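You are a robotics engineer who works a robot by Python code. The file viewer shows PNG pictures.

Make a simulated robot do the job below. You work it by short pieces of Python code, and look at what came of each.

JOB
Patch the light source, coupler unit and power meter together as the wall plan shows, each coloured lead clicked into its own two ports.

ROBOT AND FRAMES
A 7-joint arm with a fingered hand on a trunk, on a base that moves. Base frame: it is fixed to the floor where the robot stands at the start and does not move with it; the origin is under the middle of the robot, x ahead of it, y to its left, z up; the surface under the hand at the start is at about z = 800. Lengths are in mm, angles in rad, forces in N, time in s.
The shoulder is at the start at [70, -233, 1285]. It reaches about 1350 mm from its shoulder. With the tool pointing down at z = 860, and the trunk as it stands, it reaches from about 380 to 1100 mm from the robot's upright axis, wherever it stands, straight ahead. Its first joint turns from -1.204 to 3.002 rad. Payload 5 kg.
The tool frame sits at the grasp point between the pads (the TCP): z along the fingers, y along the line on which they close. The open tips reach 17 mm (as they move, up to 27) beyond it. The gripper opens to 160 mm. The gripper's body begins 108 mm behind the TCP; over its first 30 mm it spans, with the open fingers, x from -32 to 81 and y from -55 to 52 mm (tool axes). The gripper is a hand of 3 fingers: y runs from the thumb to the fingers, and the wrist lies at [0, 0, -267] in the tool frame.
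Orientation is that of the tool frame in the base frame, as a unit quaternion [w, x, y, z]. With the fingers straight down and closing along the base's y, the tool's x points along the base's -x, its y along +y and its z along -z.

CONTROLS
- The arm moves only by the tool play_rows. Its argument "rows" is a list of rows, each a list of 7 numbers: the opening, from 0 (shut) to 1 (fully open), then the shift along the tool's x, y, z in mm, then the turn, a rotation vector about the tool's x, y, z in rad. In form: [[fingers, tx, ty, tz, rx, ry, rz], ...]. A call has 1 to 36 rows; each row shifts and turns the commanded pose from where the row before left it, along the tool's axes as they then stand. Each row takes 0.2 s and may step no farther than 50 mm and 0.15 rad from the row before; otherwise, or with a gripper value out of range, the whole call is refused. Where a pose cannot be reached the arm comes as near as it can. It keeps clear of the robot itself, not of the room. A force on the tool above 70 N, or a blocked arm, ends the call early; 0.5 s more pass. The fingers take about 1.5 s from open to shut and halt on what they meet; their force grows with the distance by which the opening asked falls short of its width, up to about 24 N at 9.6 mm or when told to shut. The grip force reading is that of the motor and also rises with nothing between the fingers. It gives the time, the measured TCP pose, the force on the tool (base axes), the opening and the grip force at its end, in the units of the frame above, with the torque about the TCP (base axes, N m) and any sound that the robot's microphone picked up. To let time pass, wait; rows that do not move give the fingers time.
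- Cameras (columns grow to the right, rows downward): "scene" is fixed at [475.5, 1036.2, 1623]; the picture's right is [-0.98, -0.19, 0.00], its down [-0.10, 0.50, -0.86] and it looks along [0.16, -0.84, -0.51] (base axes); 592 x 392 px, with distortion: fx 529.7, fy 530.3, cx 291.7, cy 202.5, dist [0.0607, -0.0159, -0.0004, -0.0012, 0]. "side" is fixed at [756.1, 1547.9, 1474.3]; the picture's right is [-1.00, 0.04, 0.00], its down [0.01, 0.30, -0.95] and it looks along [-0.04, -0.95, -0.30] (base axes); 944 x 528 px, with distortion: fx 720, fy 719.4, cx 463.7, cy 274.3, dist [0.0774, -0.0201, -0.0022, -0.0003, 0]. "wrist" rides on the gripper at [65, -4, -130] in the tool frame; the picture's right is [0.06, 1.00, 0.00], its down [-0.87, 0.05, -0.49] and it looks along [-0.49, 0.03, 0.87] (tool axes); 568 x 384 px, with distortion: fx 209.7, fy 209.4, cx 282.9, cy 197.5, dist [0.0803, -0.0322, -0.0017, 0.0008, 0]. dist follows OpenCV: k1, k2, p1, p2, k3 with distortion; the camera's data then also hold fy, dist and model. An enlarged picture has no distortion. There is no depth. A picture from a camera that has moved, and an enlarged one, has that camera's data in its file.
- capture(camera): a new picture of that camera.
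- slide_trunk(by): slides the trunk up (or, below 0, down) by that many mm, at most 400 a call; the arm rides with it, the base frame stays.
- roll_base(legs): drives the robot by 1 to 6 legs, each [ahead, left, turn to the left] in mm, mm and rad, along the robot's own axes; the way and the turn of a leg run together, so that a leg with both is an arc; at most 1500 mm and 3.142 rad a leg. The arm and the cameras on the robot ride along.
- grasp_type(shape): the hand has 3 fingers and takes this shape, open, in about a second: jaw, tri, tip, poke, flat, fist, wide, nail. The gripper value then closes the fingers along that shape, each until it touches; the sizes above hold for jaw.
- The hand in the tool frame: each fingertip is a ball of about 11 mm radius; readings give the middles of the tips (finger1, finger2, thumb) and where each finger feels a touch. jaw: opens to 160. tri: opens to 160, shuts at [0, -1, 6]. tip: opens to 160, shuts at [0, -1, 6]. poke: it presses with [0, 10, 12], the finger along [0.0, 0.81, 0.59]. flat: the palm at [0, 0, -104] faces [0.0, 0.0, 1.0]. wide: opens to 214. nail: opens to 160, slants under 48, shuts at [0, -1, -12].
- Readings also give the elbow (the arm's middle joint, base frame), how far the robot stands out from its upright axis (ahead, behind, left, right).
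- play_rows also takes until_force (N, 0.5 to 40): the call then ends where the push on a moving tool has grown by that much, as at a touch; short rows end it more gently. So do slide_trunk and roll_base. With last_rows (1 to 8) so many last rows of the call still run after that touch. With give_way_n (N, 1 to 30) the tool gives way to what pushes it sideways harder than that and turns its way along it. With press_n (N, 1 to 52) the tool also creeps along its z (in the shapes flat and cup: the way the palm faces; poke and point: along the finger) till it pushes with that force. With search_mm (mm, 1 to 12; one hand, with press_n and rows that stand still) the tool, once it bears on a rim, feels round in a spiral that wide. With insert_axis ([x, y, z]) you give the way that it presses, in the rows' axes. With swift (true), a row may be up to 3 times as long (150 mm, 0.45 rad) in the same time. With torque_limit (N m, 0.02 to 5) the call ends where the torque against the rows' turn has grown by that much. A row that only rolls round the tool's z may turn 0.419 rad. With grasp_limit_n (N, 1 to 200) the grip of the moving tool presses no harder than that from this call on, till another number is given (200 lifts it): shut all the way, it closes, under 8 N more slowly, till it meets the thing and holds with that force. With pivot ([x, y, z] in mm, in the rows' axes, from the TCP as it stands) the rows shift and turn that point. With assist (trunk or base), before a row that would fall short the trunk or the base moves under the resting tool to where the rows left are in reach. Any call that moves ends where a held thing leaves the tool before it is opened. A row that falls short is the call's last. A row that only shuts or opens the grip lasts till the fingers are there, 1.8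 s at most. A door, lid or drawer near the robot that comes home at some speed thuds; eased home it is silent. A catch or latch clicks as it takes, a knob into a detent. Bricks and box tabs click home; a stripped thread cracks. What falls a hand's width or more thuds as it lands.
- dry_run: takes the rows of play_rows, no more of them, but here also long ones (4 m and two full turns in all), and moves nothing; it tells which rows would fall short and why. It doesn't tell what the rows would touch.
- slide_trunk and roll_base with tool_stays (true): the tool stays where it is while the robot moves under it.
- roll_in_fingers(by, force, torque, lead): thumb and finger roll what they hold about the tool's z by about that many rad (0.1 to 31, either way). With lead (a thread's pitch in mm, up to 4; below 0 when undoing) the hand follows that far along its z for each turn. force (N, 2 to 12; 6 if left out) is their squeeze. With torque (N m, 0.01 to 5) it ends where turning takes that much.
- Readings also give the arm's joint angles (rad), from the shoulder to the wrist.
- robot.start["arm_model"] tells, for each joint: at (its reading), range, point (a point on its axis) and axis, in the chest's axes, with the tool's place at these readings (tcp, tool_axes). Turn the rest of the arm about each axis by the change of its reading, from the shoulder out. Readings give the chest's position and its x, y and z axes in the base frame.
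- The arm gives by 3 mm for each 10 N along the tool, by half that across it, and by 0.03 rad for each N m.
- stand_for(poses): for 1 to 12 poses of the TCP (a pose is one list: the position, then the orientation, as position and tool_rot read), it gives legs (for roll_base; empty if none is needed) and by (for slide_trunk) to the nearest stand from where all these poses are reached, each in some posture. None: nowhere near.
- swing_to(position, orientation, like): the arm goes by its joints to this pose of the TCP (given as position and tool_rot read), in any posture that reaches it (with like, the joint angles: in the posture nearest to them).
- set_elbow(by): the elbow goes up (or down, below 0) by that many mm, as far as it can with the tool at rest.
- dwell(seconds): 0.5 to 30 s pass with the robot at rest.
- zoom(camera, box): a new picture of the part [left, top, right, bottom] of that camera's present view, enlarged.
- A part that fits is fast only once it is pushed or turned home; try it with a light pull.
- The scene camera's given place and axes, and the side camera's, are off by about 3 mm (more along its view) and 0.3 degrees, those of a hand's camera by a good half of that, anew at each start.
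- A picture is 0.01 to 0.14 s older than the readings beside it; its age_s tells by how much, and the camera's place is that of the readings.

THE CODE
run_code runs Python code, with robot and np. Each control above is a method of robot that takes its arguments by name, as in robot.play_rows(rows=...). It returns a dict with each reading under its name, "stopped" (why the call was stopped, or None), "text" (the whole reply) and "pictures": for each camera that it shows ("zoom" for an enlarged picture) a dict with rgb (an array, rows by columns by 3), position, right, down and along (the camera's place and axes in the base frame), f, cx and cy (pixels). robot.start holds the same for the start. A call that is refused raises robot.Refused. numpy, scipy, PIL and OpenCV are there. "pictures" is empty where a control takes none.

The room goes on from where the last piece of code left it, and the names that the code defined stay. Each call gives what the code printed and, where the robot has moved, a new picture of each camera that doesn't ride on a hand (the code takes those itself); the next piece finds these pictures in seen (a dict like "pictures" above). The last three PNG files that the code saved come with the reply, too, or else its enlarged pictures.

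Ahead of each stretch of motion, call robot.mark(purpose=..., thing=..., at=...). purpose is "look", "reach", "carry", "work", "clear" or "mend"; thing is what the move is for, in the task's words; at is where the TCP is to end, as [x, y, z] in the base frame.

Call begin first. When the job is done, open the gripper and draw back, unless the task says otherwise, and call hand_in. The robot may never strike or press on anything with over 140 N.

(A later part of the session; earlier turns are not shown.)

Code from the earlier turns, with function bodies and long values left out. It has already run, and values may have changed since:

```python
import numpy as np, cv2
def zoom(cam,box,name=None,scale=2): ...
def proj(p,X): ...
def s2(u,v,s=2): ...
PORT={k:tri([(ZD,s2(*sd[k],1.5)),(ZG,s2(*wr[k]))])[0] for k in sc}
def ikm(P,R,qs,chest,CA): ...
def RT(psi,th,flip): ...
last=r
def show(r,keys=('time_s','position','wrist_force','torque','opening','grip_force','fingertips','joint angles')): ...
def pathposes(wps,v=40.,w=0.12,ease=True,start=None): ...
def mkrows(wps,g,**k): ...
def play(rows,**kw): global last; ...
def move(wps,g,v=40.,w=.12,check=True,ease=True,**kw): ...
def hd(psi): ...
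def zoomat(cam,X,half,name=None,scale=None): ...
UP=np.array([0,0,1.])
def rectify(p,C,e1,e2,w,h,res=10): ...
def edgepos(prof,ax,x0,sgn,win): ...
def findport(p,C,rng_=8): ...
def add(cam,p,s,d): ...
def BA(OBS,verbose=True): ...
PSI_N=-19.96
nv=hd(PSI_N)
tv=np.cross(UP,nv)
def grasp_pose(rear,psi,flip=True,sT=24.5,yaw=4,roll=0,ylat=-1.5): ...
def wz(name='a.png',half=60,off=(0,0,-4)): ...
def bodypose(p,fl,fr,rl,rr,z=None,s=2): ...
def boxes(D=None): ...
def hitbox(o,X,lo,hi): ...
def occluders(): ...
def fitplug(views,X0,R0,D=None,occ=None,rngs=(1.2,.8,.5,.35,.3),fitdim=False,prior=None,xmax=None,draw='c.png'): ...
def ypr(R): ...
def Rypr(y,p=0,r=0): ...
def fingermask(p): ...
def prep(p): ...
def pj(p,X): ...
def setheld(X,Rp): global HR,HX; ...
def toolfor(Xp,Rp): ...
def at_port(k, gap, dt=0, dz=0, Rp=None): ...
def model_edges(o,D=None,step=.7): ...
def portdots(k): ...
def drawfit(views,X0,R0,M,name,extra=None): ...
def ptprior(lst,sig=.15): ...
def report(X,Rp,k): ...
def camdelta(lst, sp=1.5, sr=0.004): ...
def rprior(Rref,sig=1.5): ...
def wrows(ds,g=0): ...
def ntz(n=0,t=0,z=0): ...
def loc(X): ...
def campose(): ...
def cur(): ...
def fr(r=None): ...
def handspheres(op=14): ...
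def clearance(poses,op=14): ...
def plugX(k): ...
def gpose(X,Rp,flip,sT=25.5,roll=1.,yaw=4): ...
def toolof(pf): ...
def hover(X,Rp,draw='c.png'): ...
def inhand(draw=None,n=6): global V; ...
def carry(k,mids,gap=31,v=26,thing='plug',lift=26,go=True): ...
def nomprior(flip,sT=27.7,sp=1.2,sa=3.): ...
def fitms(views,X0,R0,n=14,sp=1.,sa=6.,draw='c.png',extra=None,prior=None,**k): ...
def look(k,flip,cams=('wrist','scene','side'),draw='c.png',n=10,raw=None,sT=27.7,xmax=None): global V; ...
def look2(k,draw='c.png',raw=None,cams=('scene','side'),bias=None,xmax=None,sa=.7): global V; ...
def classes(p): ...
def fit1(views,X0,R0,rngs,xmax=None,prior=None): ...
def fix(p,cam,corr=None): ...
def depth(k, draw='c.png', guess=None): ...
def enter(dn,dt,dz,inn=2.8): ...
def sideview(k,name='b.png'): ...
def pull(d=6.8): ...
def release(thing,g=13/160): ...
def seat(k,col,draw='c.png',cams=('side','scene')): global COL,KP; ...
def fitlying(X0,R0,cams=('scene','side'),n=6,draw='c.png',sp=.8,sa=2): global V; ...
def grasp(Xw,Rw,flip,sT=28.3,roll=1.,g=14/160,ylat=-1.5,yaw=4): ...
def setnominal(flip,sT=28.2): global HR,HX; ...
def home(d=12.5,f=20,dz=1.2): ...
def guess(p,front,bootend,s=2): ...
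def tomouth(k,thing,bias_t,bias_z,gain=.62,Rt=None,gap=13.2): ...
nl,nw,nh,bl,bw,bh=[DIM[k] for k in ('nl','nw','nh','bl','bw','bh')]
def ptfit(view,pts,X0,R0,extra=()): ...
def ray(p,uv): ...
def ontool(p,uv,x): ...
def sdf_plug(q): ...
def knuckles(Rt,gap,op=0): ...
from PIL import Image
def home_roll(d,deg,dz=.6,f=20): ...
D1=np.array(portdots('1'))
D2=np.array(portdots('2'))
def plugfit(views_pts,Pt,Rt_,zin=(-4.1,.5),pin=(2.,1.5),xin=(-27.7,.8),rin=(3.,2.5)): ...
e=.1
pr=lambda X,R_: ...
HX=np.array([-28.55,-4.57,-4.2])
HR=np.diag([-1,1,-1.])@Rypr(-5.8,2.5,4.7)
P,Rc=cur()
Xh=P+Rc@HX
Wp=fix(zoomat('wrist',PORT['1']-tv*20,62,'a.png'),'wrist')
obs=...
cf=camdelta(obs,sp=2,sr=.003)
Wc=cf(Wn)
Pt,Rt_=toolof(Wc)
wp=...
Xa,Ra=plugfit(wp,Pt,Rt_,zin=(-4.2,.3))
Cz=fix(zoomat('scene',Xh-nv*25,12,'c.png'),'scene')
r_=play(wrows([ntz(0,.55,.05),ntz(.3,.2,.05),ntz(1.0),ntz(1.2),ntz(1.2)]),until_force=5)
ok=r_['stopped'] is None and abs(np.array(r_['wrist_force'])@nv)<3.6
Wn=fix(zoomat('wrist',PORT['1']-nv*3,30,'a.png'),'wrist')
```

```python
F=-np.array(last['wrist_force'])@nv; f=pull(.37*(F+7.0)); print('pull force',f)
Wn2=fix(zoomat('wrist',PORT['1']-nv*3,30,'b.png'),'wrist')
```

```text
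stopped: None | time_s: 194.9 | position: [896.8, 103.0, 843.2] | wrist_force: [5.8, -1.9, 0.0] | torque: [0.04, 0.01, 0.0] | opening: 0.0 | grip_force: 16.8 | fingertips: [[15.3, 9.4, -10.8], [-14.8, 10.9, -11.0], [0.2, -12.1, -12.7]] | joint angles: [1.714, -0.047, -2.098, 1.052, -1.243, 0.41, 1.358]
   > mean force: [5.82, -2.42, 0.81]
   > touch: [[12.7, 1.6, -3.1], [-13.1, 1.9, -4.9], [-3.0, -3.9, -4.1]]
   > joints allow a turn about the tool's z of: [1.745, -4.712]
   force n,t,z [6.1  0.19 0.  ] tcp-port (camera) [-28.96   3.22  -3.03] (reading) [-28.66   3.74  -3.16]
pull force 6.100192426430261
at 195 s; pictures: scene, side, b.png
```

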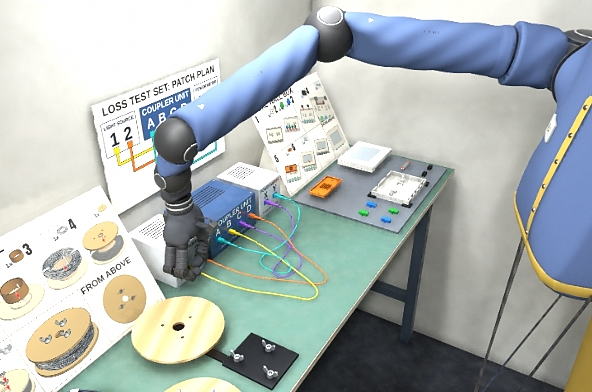

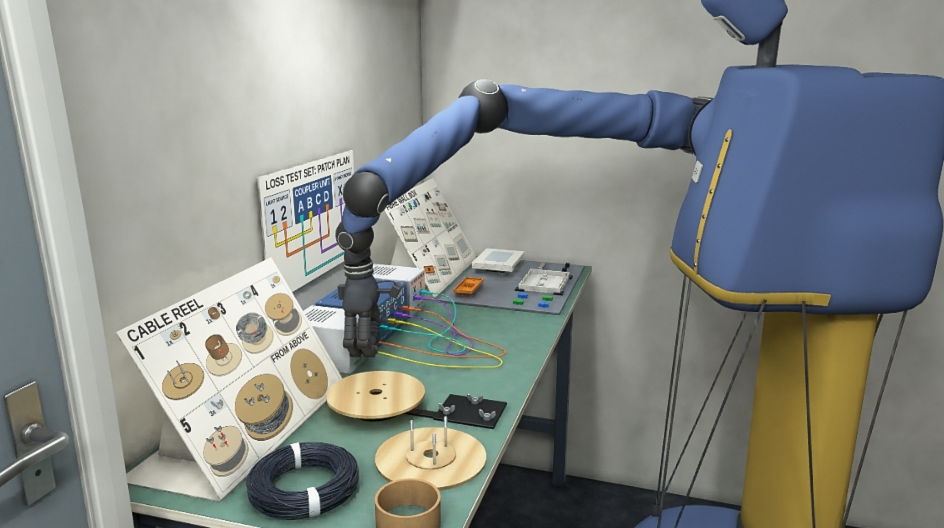

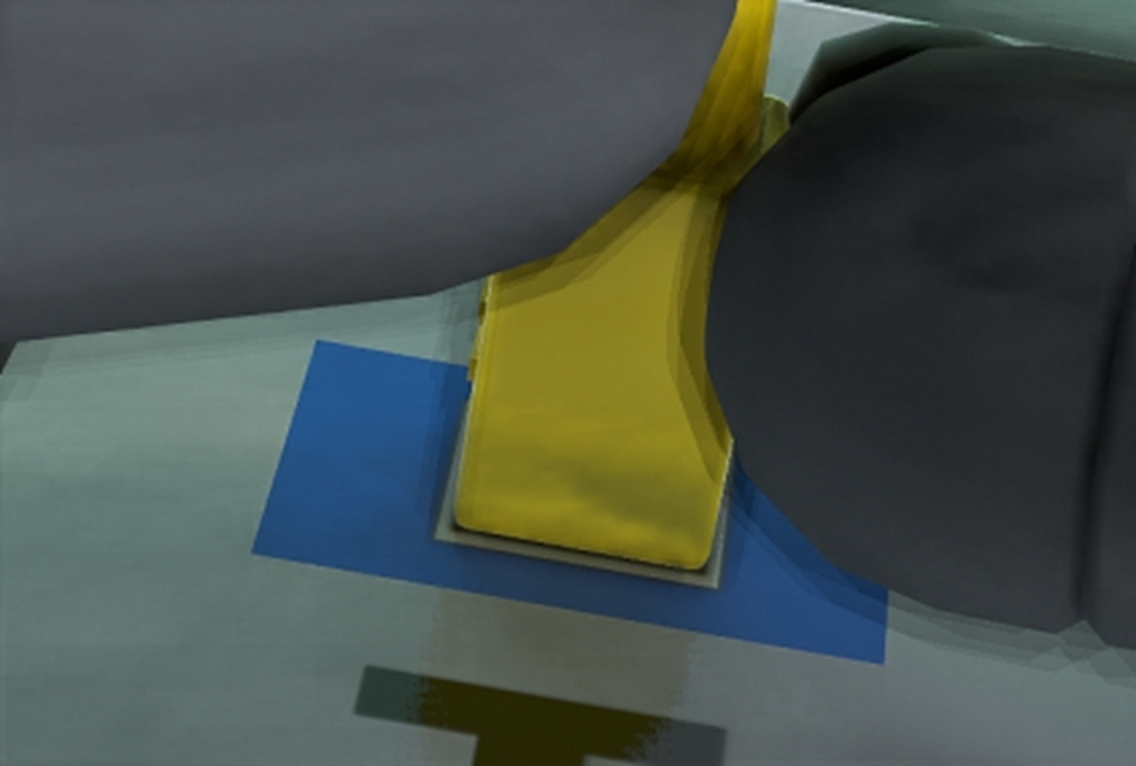

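```python
P,R=cur(); steps=[(ntz(1.2),0.),(ntz(0),10/160),(ntz(0),10/160),(ntz(0,0,1),10/160),(ntz(-1,0,3),14/160),(ntz(-2,0,9),14/160),(ntz(-5,0,16),14/160),(ntz(-10,0,20),14/160),
  (ntz(-18,0,24),.2),(ntz(-26,0,24),.35),(ntz(-30,0,22),.5),(ntz(-30,0,18),.65),(ntz(-24,0,12),.8),(ntz(-14,0,6),1.),(ntz(-5,0,2),1.)]
rows=[wrows([d],g)[0] for d,g in steps]; Q=P+np.cumsum([d for d,_ in steps],axis=0)
print([float(clearance([(q,R)],g*160)[0]) for q,(_,g) in zip(Q,steps)], Q[-1])
d=robot.dry_run(rows=rows); print(d['text'])
if 'every row is in reach' in d['text']:
    robot.mark(purpose='clear',thing='second yellow lead plug',at=list(map(float,Q[-1])))
    play(rows); fr()
for k,c in (('1','yellow'),('B','yellow'),('2','orange'),('D','orange'),('A','teal'),('Y','teal'),('C','violet'),('X','violet')):
    seat(k,c,draw=None)
zoomat('scene',PORT['B']+ntz(-40,-20,0),100,'a.png'); zoomat('side',PORT['B']+ntz(-10,-20,0),70,'b.png'); zoom('scene',[85,55,240,215],'c.png',2)
```

```text
[3.0, 3.0, 3.0, 3.0, 4.0, 6.0, 11.0, 21.0, 45.0, 80.0, 119.0, 156.0, 185.0, 200.0, 205.0] [ 742.38  158.53 1000.33]
every row is in reach
fingertips at the last pose, as now bent (base frame): [[730.0, 172.0, 1012.0], [760.0, 166.0, 1010.0], [740.0, 149.0, 1015.0]]
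stopped: None | time_s: 199.0 | position: [742.7, 159.5, 1002.5] | wrist_force: [0.1, 0.0, -0.8] | torque: [-0.02, 0.02, 0.01] | opening: 138.3 | grip_force: 0.1 | fingertips: [[15.5, 84.9, 7.2], [-15.1, 85.1, 7.2], [0.0, -87.4, 5.1]] | joint angles: [1.974, 0.009, -1.981, 1.525, -1.246, 0.475, 1.735]
   > joints allow a turn about the tool's z of: [1.222, -5.061]
   force n,t,z [ 0.09  0.03 -0.8 ] tcp-port (camera) [-194.56    4.35  154.77] (reading) [-192.79    4.24  156.14]
   137 [922.45  90.05 846.45] [-21.41   0.89   0.53] [137, 135]
   136 [922.45  90.06 846.44] [-21.42   0.86   0.63] [135, 137]
   135 [922.48  89.99 846.39] [-21.21   1.12   0.07] [125, 136]
1 body front n,t,z [-0.13  0.33  0.09] angles [-1.45  0.89  0.53]
   65 [862.71 -74.66 846.42] [-19.09   0.91  -4.61] [128, 5]
   65 [862.72 -74.76 846.39] [-19.3    0.82  -4.68] [127, 5]
   64 [862.71 -74.61 846.44] [-19.04   0.93  -4.79] [128, 5]
B body front n,t,z [-0.03  0.18  0.08] angles [ 0.87  0.91 -4.61]
   141 [906.89  46.54 846.52] [-19.27   0.65  -0.03] [132, 136]
   141 [906.92  46.44 846.44] [-19.47   0.49  -0.35] [134, 136]
   140 [906.9   46.52 846.49] [-19.29   0.61  -0.27] [132, 135]
2 body front n,t,z [0.09 0.12 0.16] angles [ 0.69  0.65 -0.03]
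   125 [ 831.43 -161.42  846.46] [-18.36   1.39  -2.5 ] [121, 129]
   122 [ 831.47 -161.55  846.37] [-18.82   1.07  -2.81] [126, 135]
   122 [ 831.49 -161.64  846.34] [-18.87   1.06  -2.9 ] [125, 134]
D body front n,t,z [0.19 0.1  0.11] angles [ 1.6   1.39 -2.5 ]
   77 [878.52 -31.52 846.45] [-19.14   0.53  -2.42] [133, 12]
   76 [878.51 -31.51 846.46] [-19.12   0.54  -2.23] [133, 12]
   76 [878.53 -31.54 846.44] [-19.15   0.5   -2.55] [132, 12]
A body front n,t,z [0.1  0.07 0.09] angles [ 0.82  0.53 -2.42]
   83 [ 787.5  -283.44  846.26] [-20.08  -0.47  -4.23] [16, 132]
   82 [ 787.45 -283.35  846.29] [-19.88  -0.24  -4.21] [18, 135]
   80 [ 787.55 -283.69  846.07] [-20.47  -1.08  -4.06] [14, 135]
Y body front n,t,z [ 0.54 -0.2  -0.08] angles [-0.12 -0.47 -4.23]
   109 [ 846.95 -118.46  846.06] [-19.71   2.21  -2.2 ] [133, 82]
   109 [ 846.98 -118.45  846.06] [-19.69   2.2   -2.09] [132, 83]
   107 [ 846.97 -118.51  846.05] [-19.8    2.13  -2.03] [133, 82]
C body front n,t,z [ 0.13 -0.27 -0.29] angles [ 0.25  2.21 -2.2 ]
   50 [ 801.94 -239.26  846.55] [-19.78   0.31   2.94] [22, 61]
   50 [ 802.66 -239.48  846.57] [-19.59   0.4    1.4 ] [25, 64]
   49 [ 802.64 -239.47  846.53] [-19.6    0.31   3.16] [25, 65]
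X body front n,t,z [-0.96 -0.09  0.2 ] angles [0.18 0.31 2.94]
at 199 s; pictures: scene, side, a.png, b.png, c.png
```

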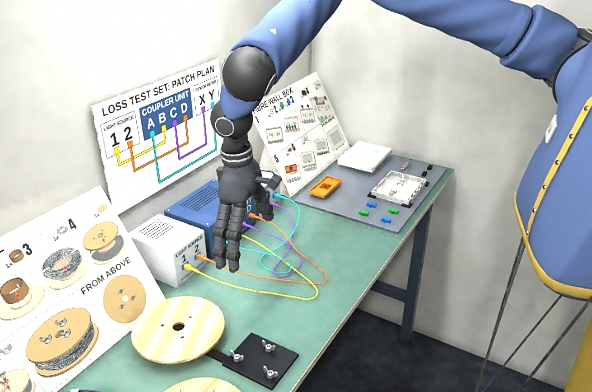

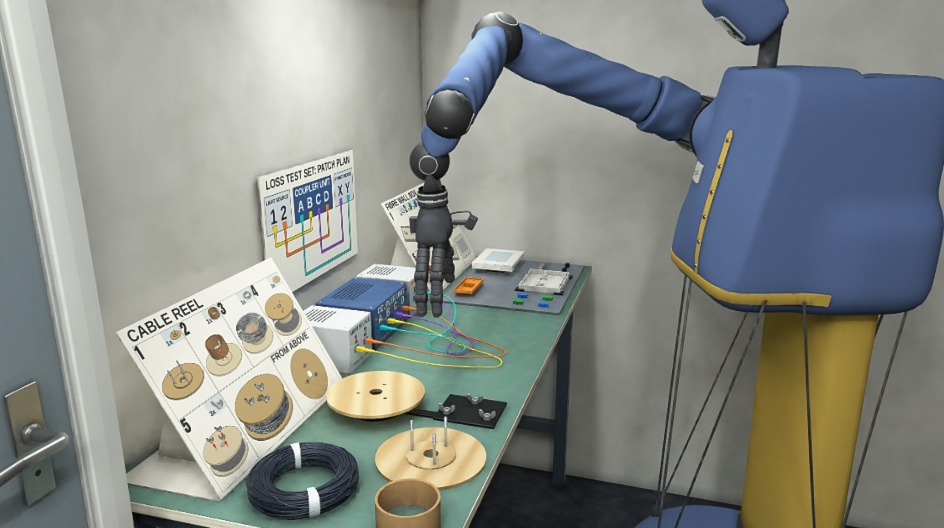

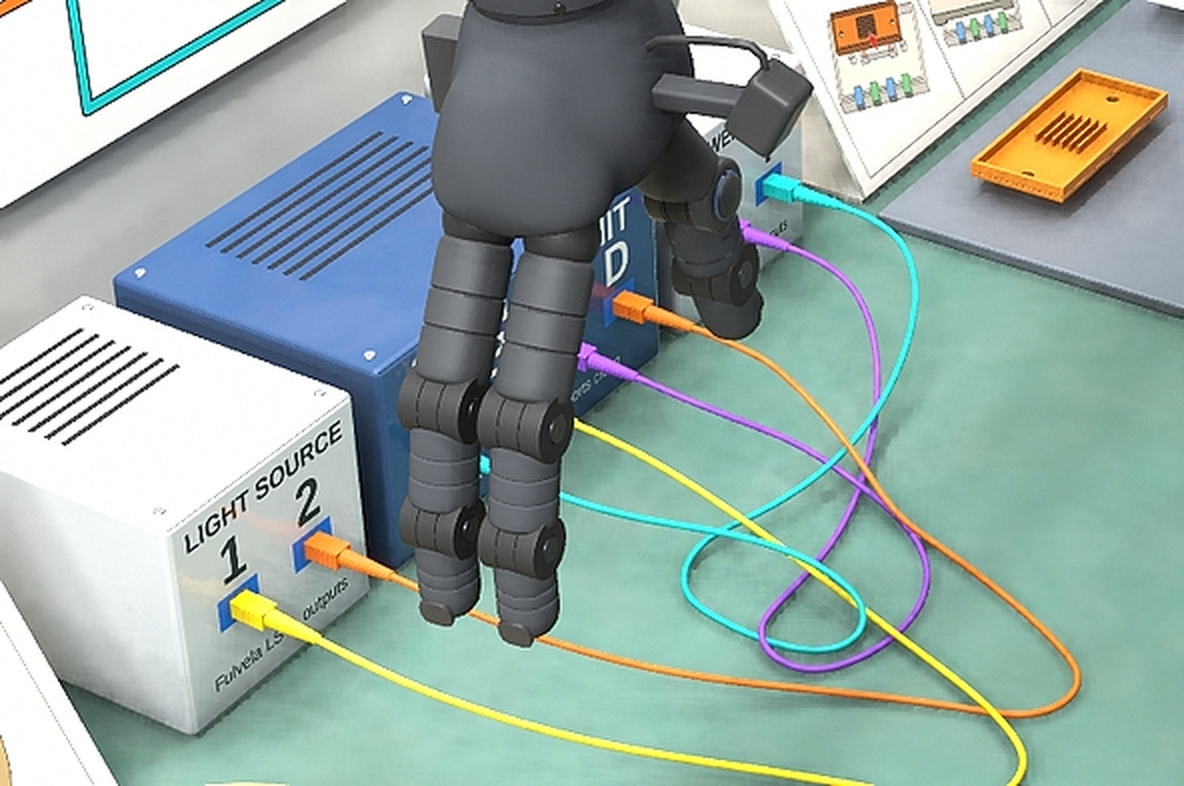

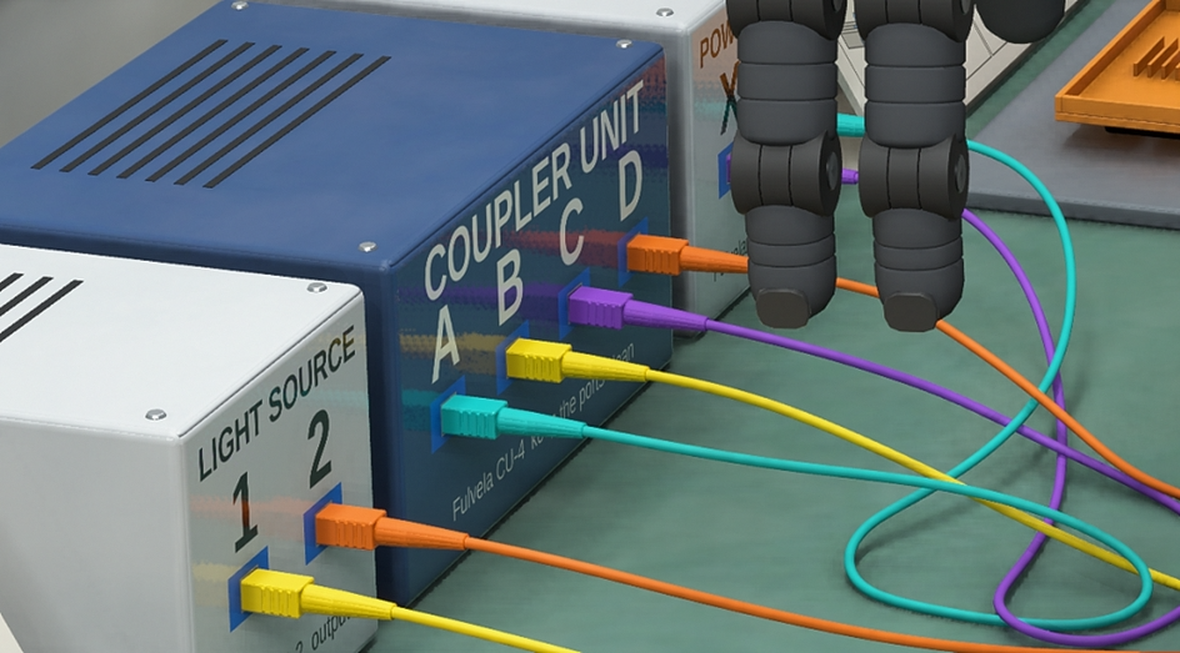

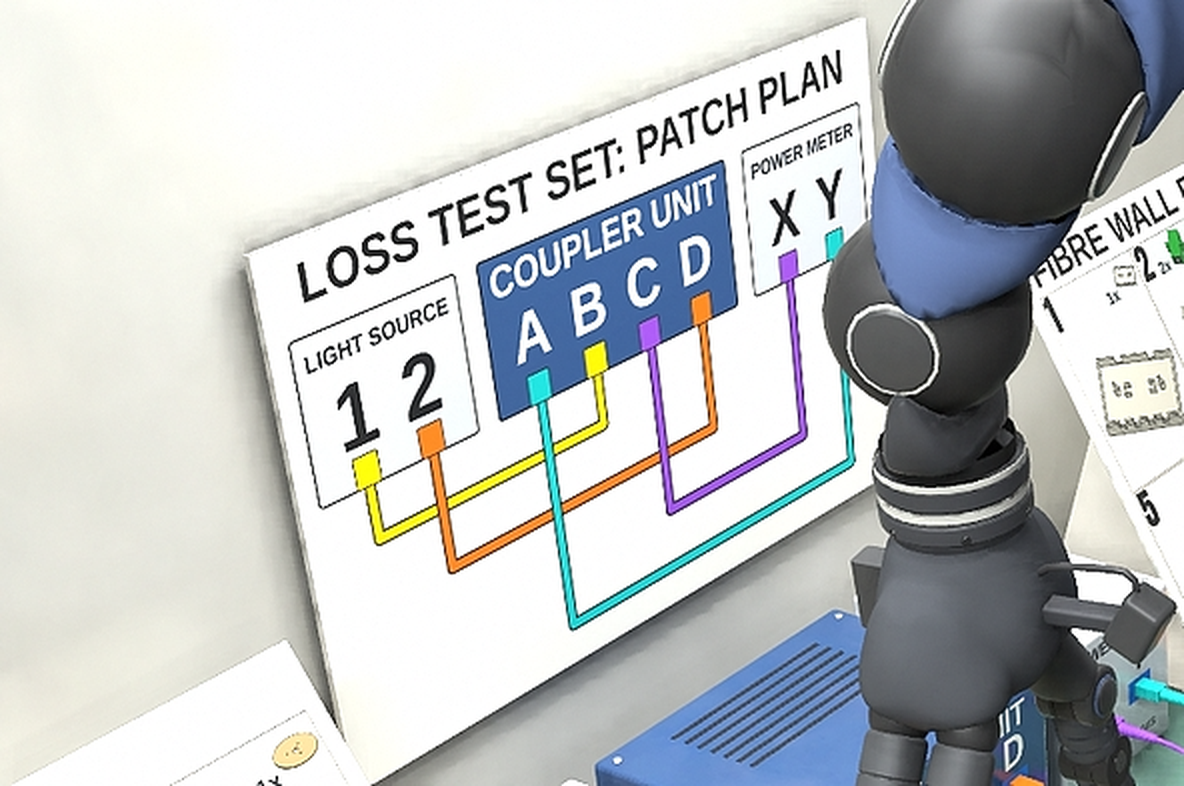

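```python
W=robot.capture(camera='wrist')['pictures']['wrist']; print(proj(W,PORT['X']),proj(W,PORT['Y']))
Image.fromarray(W['rgb']).resize((1136,768)).save('a.png')
Cx=fix(zoomat('scene',PORT['X']-nv*25,22,'b.png'),'scene')
print('X boot end, scene, gaps -0.4,1,2:',(proj(Cx,[PORT['X']-nv*(41.6+g) for g in (-.4,1,2)])*2).round(0).tolist())
print('X body rear top left/right',(proj(Cx,[PORT['X']-nv*17.1+tv*a+UP*3.97 for a in (4.97,-4.97)])*2).round(0).tolist())
sideview('X','c.png')
```

```text
[[ 59.36 216.59]] [[ 31.12 211.62]]
X boot end, scene, gaps -0.4,1,2: [[763.0, 470.0], [774.0, 473.0], [782.0, 476.0]]
X body rear top left/right [[546.0, 398.0], [596.0, 357.0]]
boot end for gaps 0,5,10: [[699.0, 365.0], [733.0, 369.0], [768.0, 373.0]]
at 199 s; pictures: a.png, b.png, c.png
```

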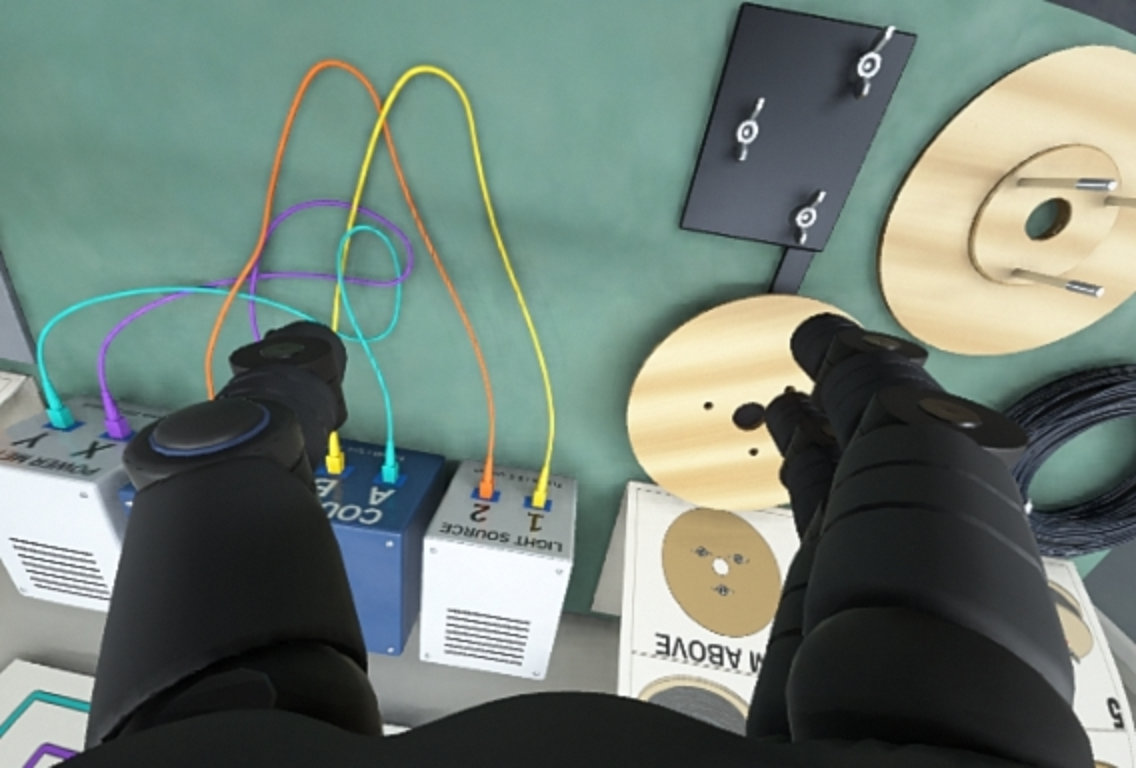

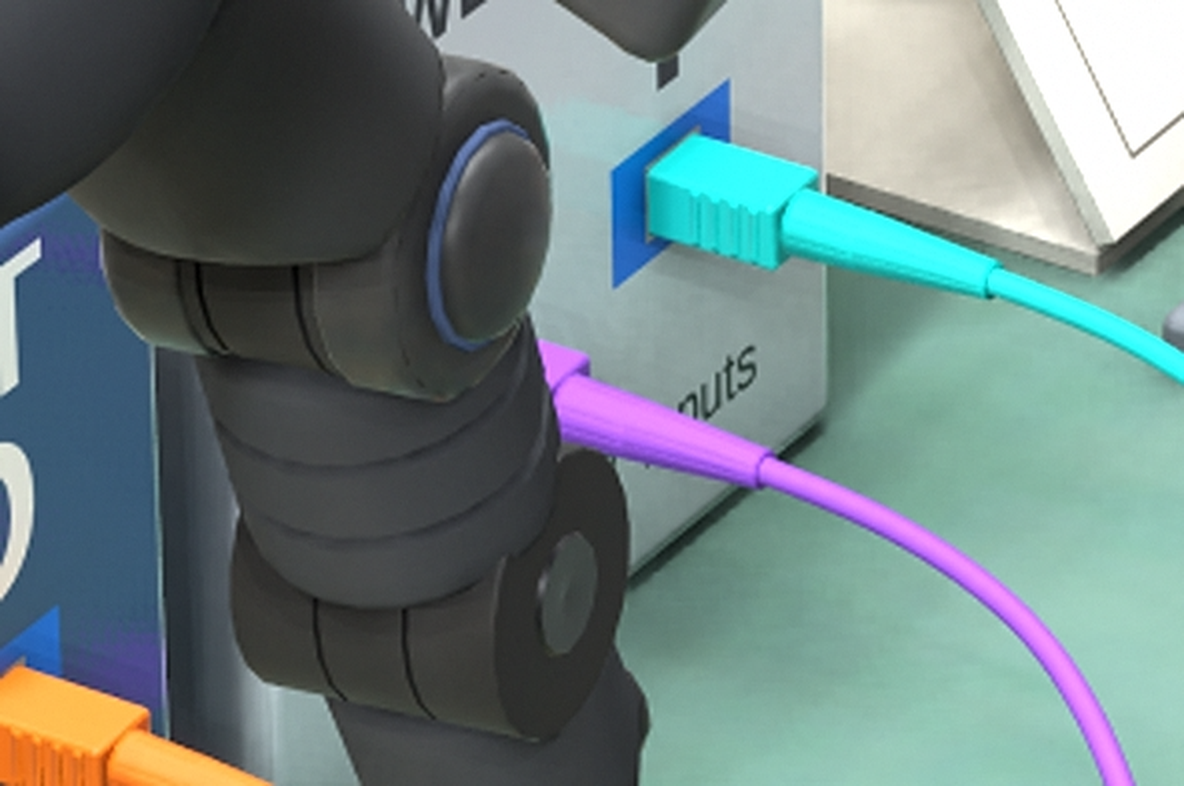

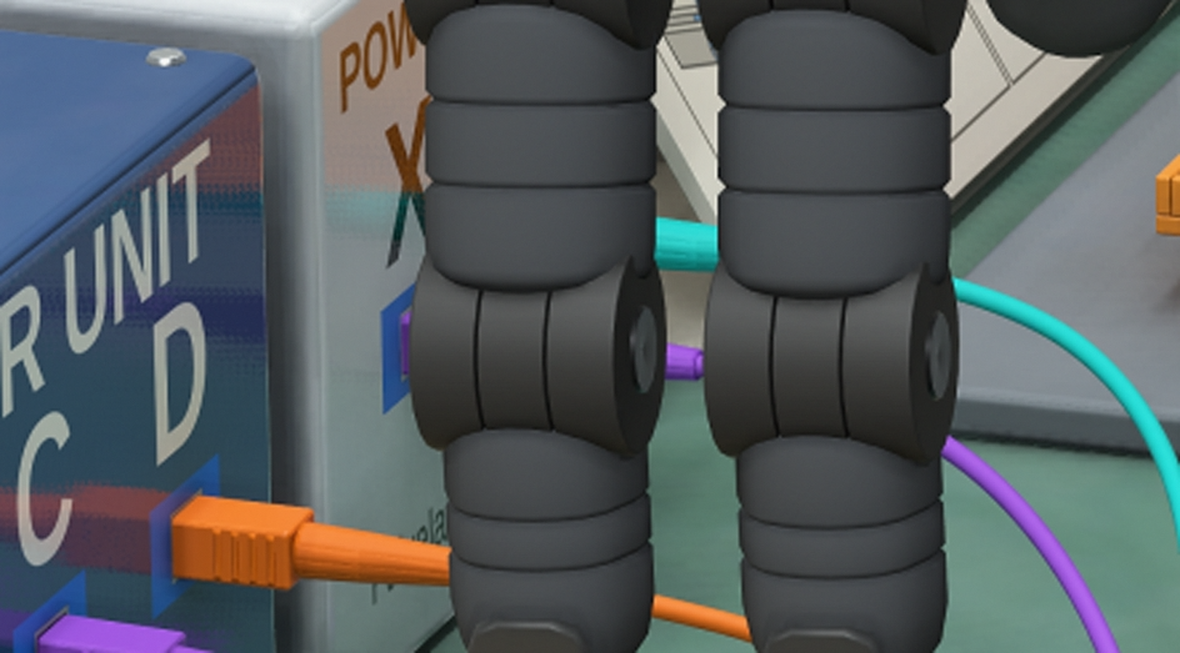

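Request:
hand_in()

```text
Handed in.
```

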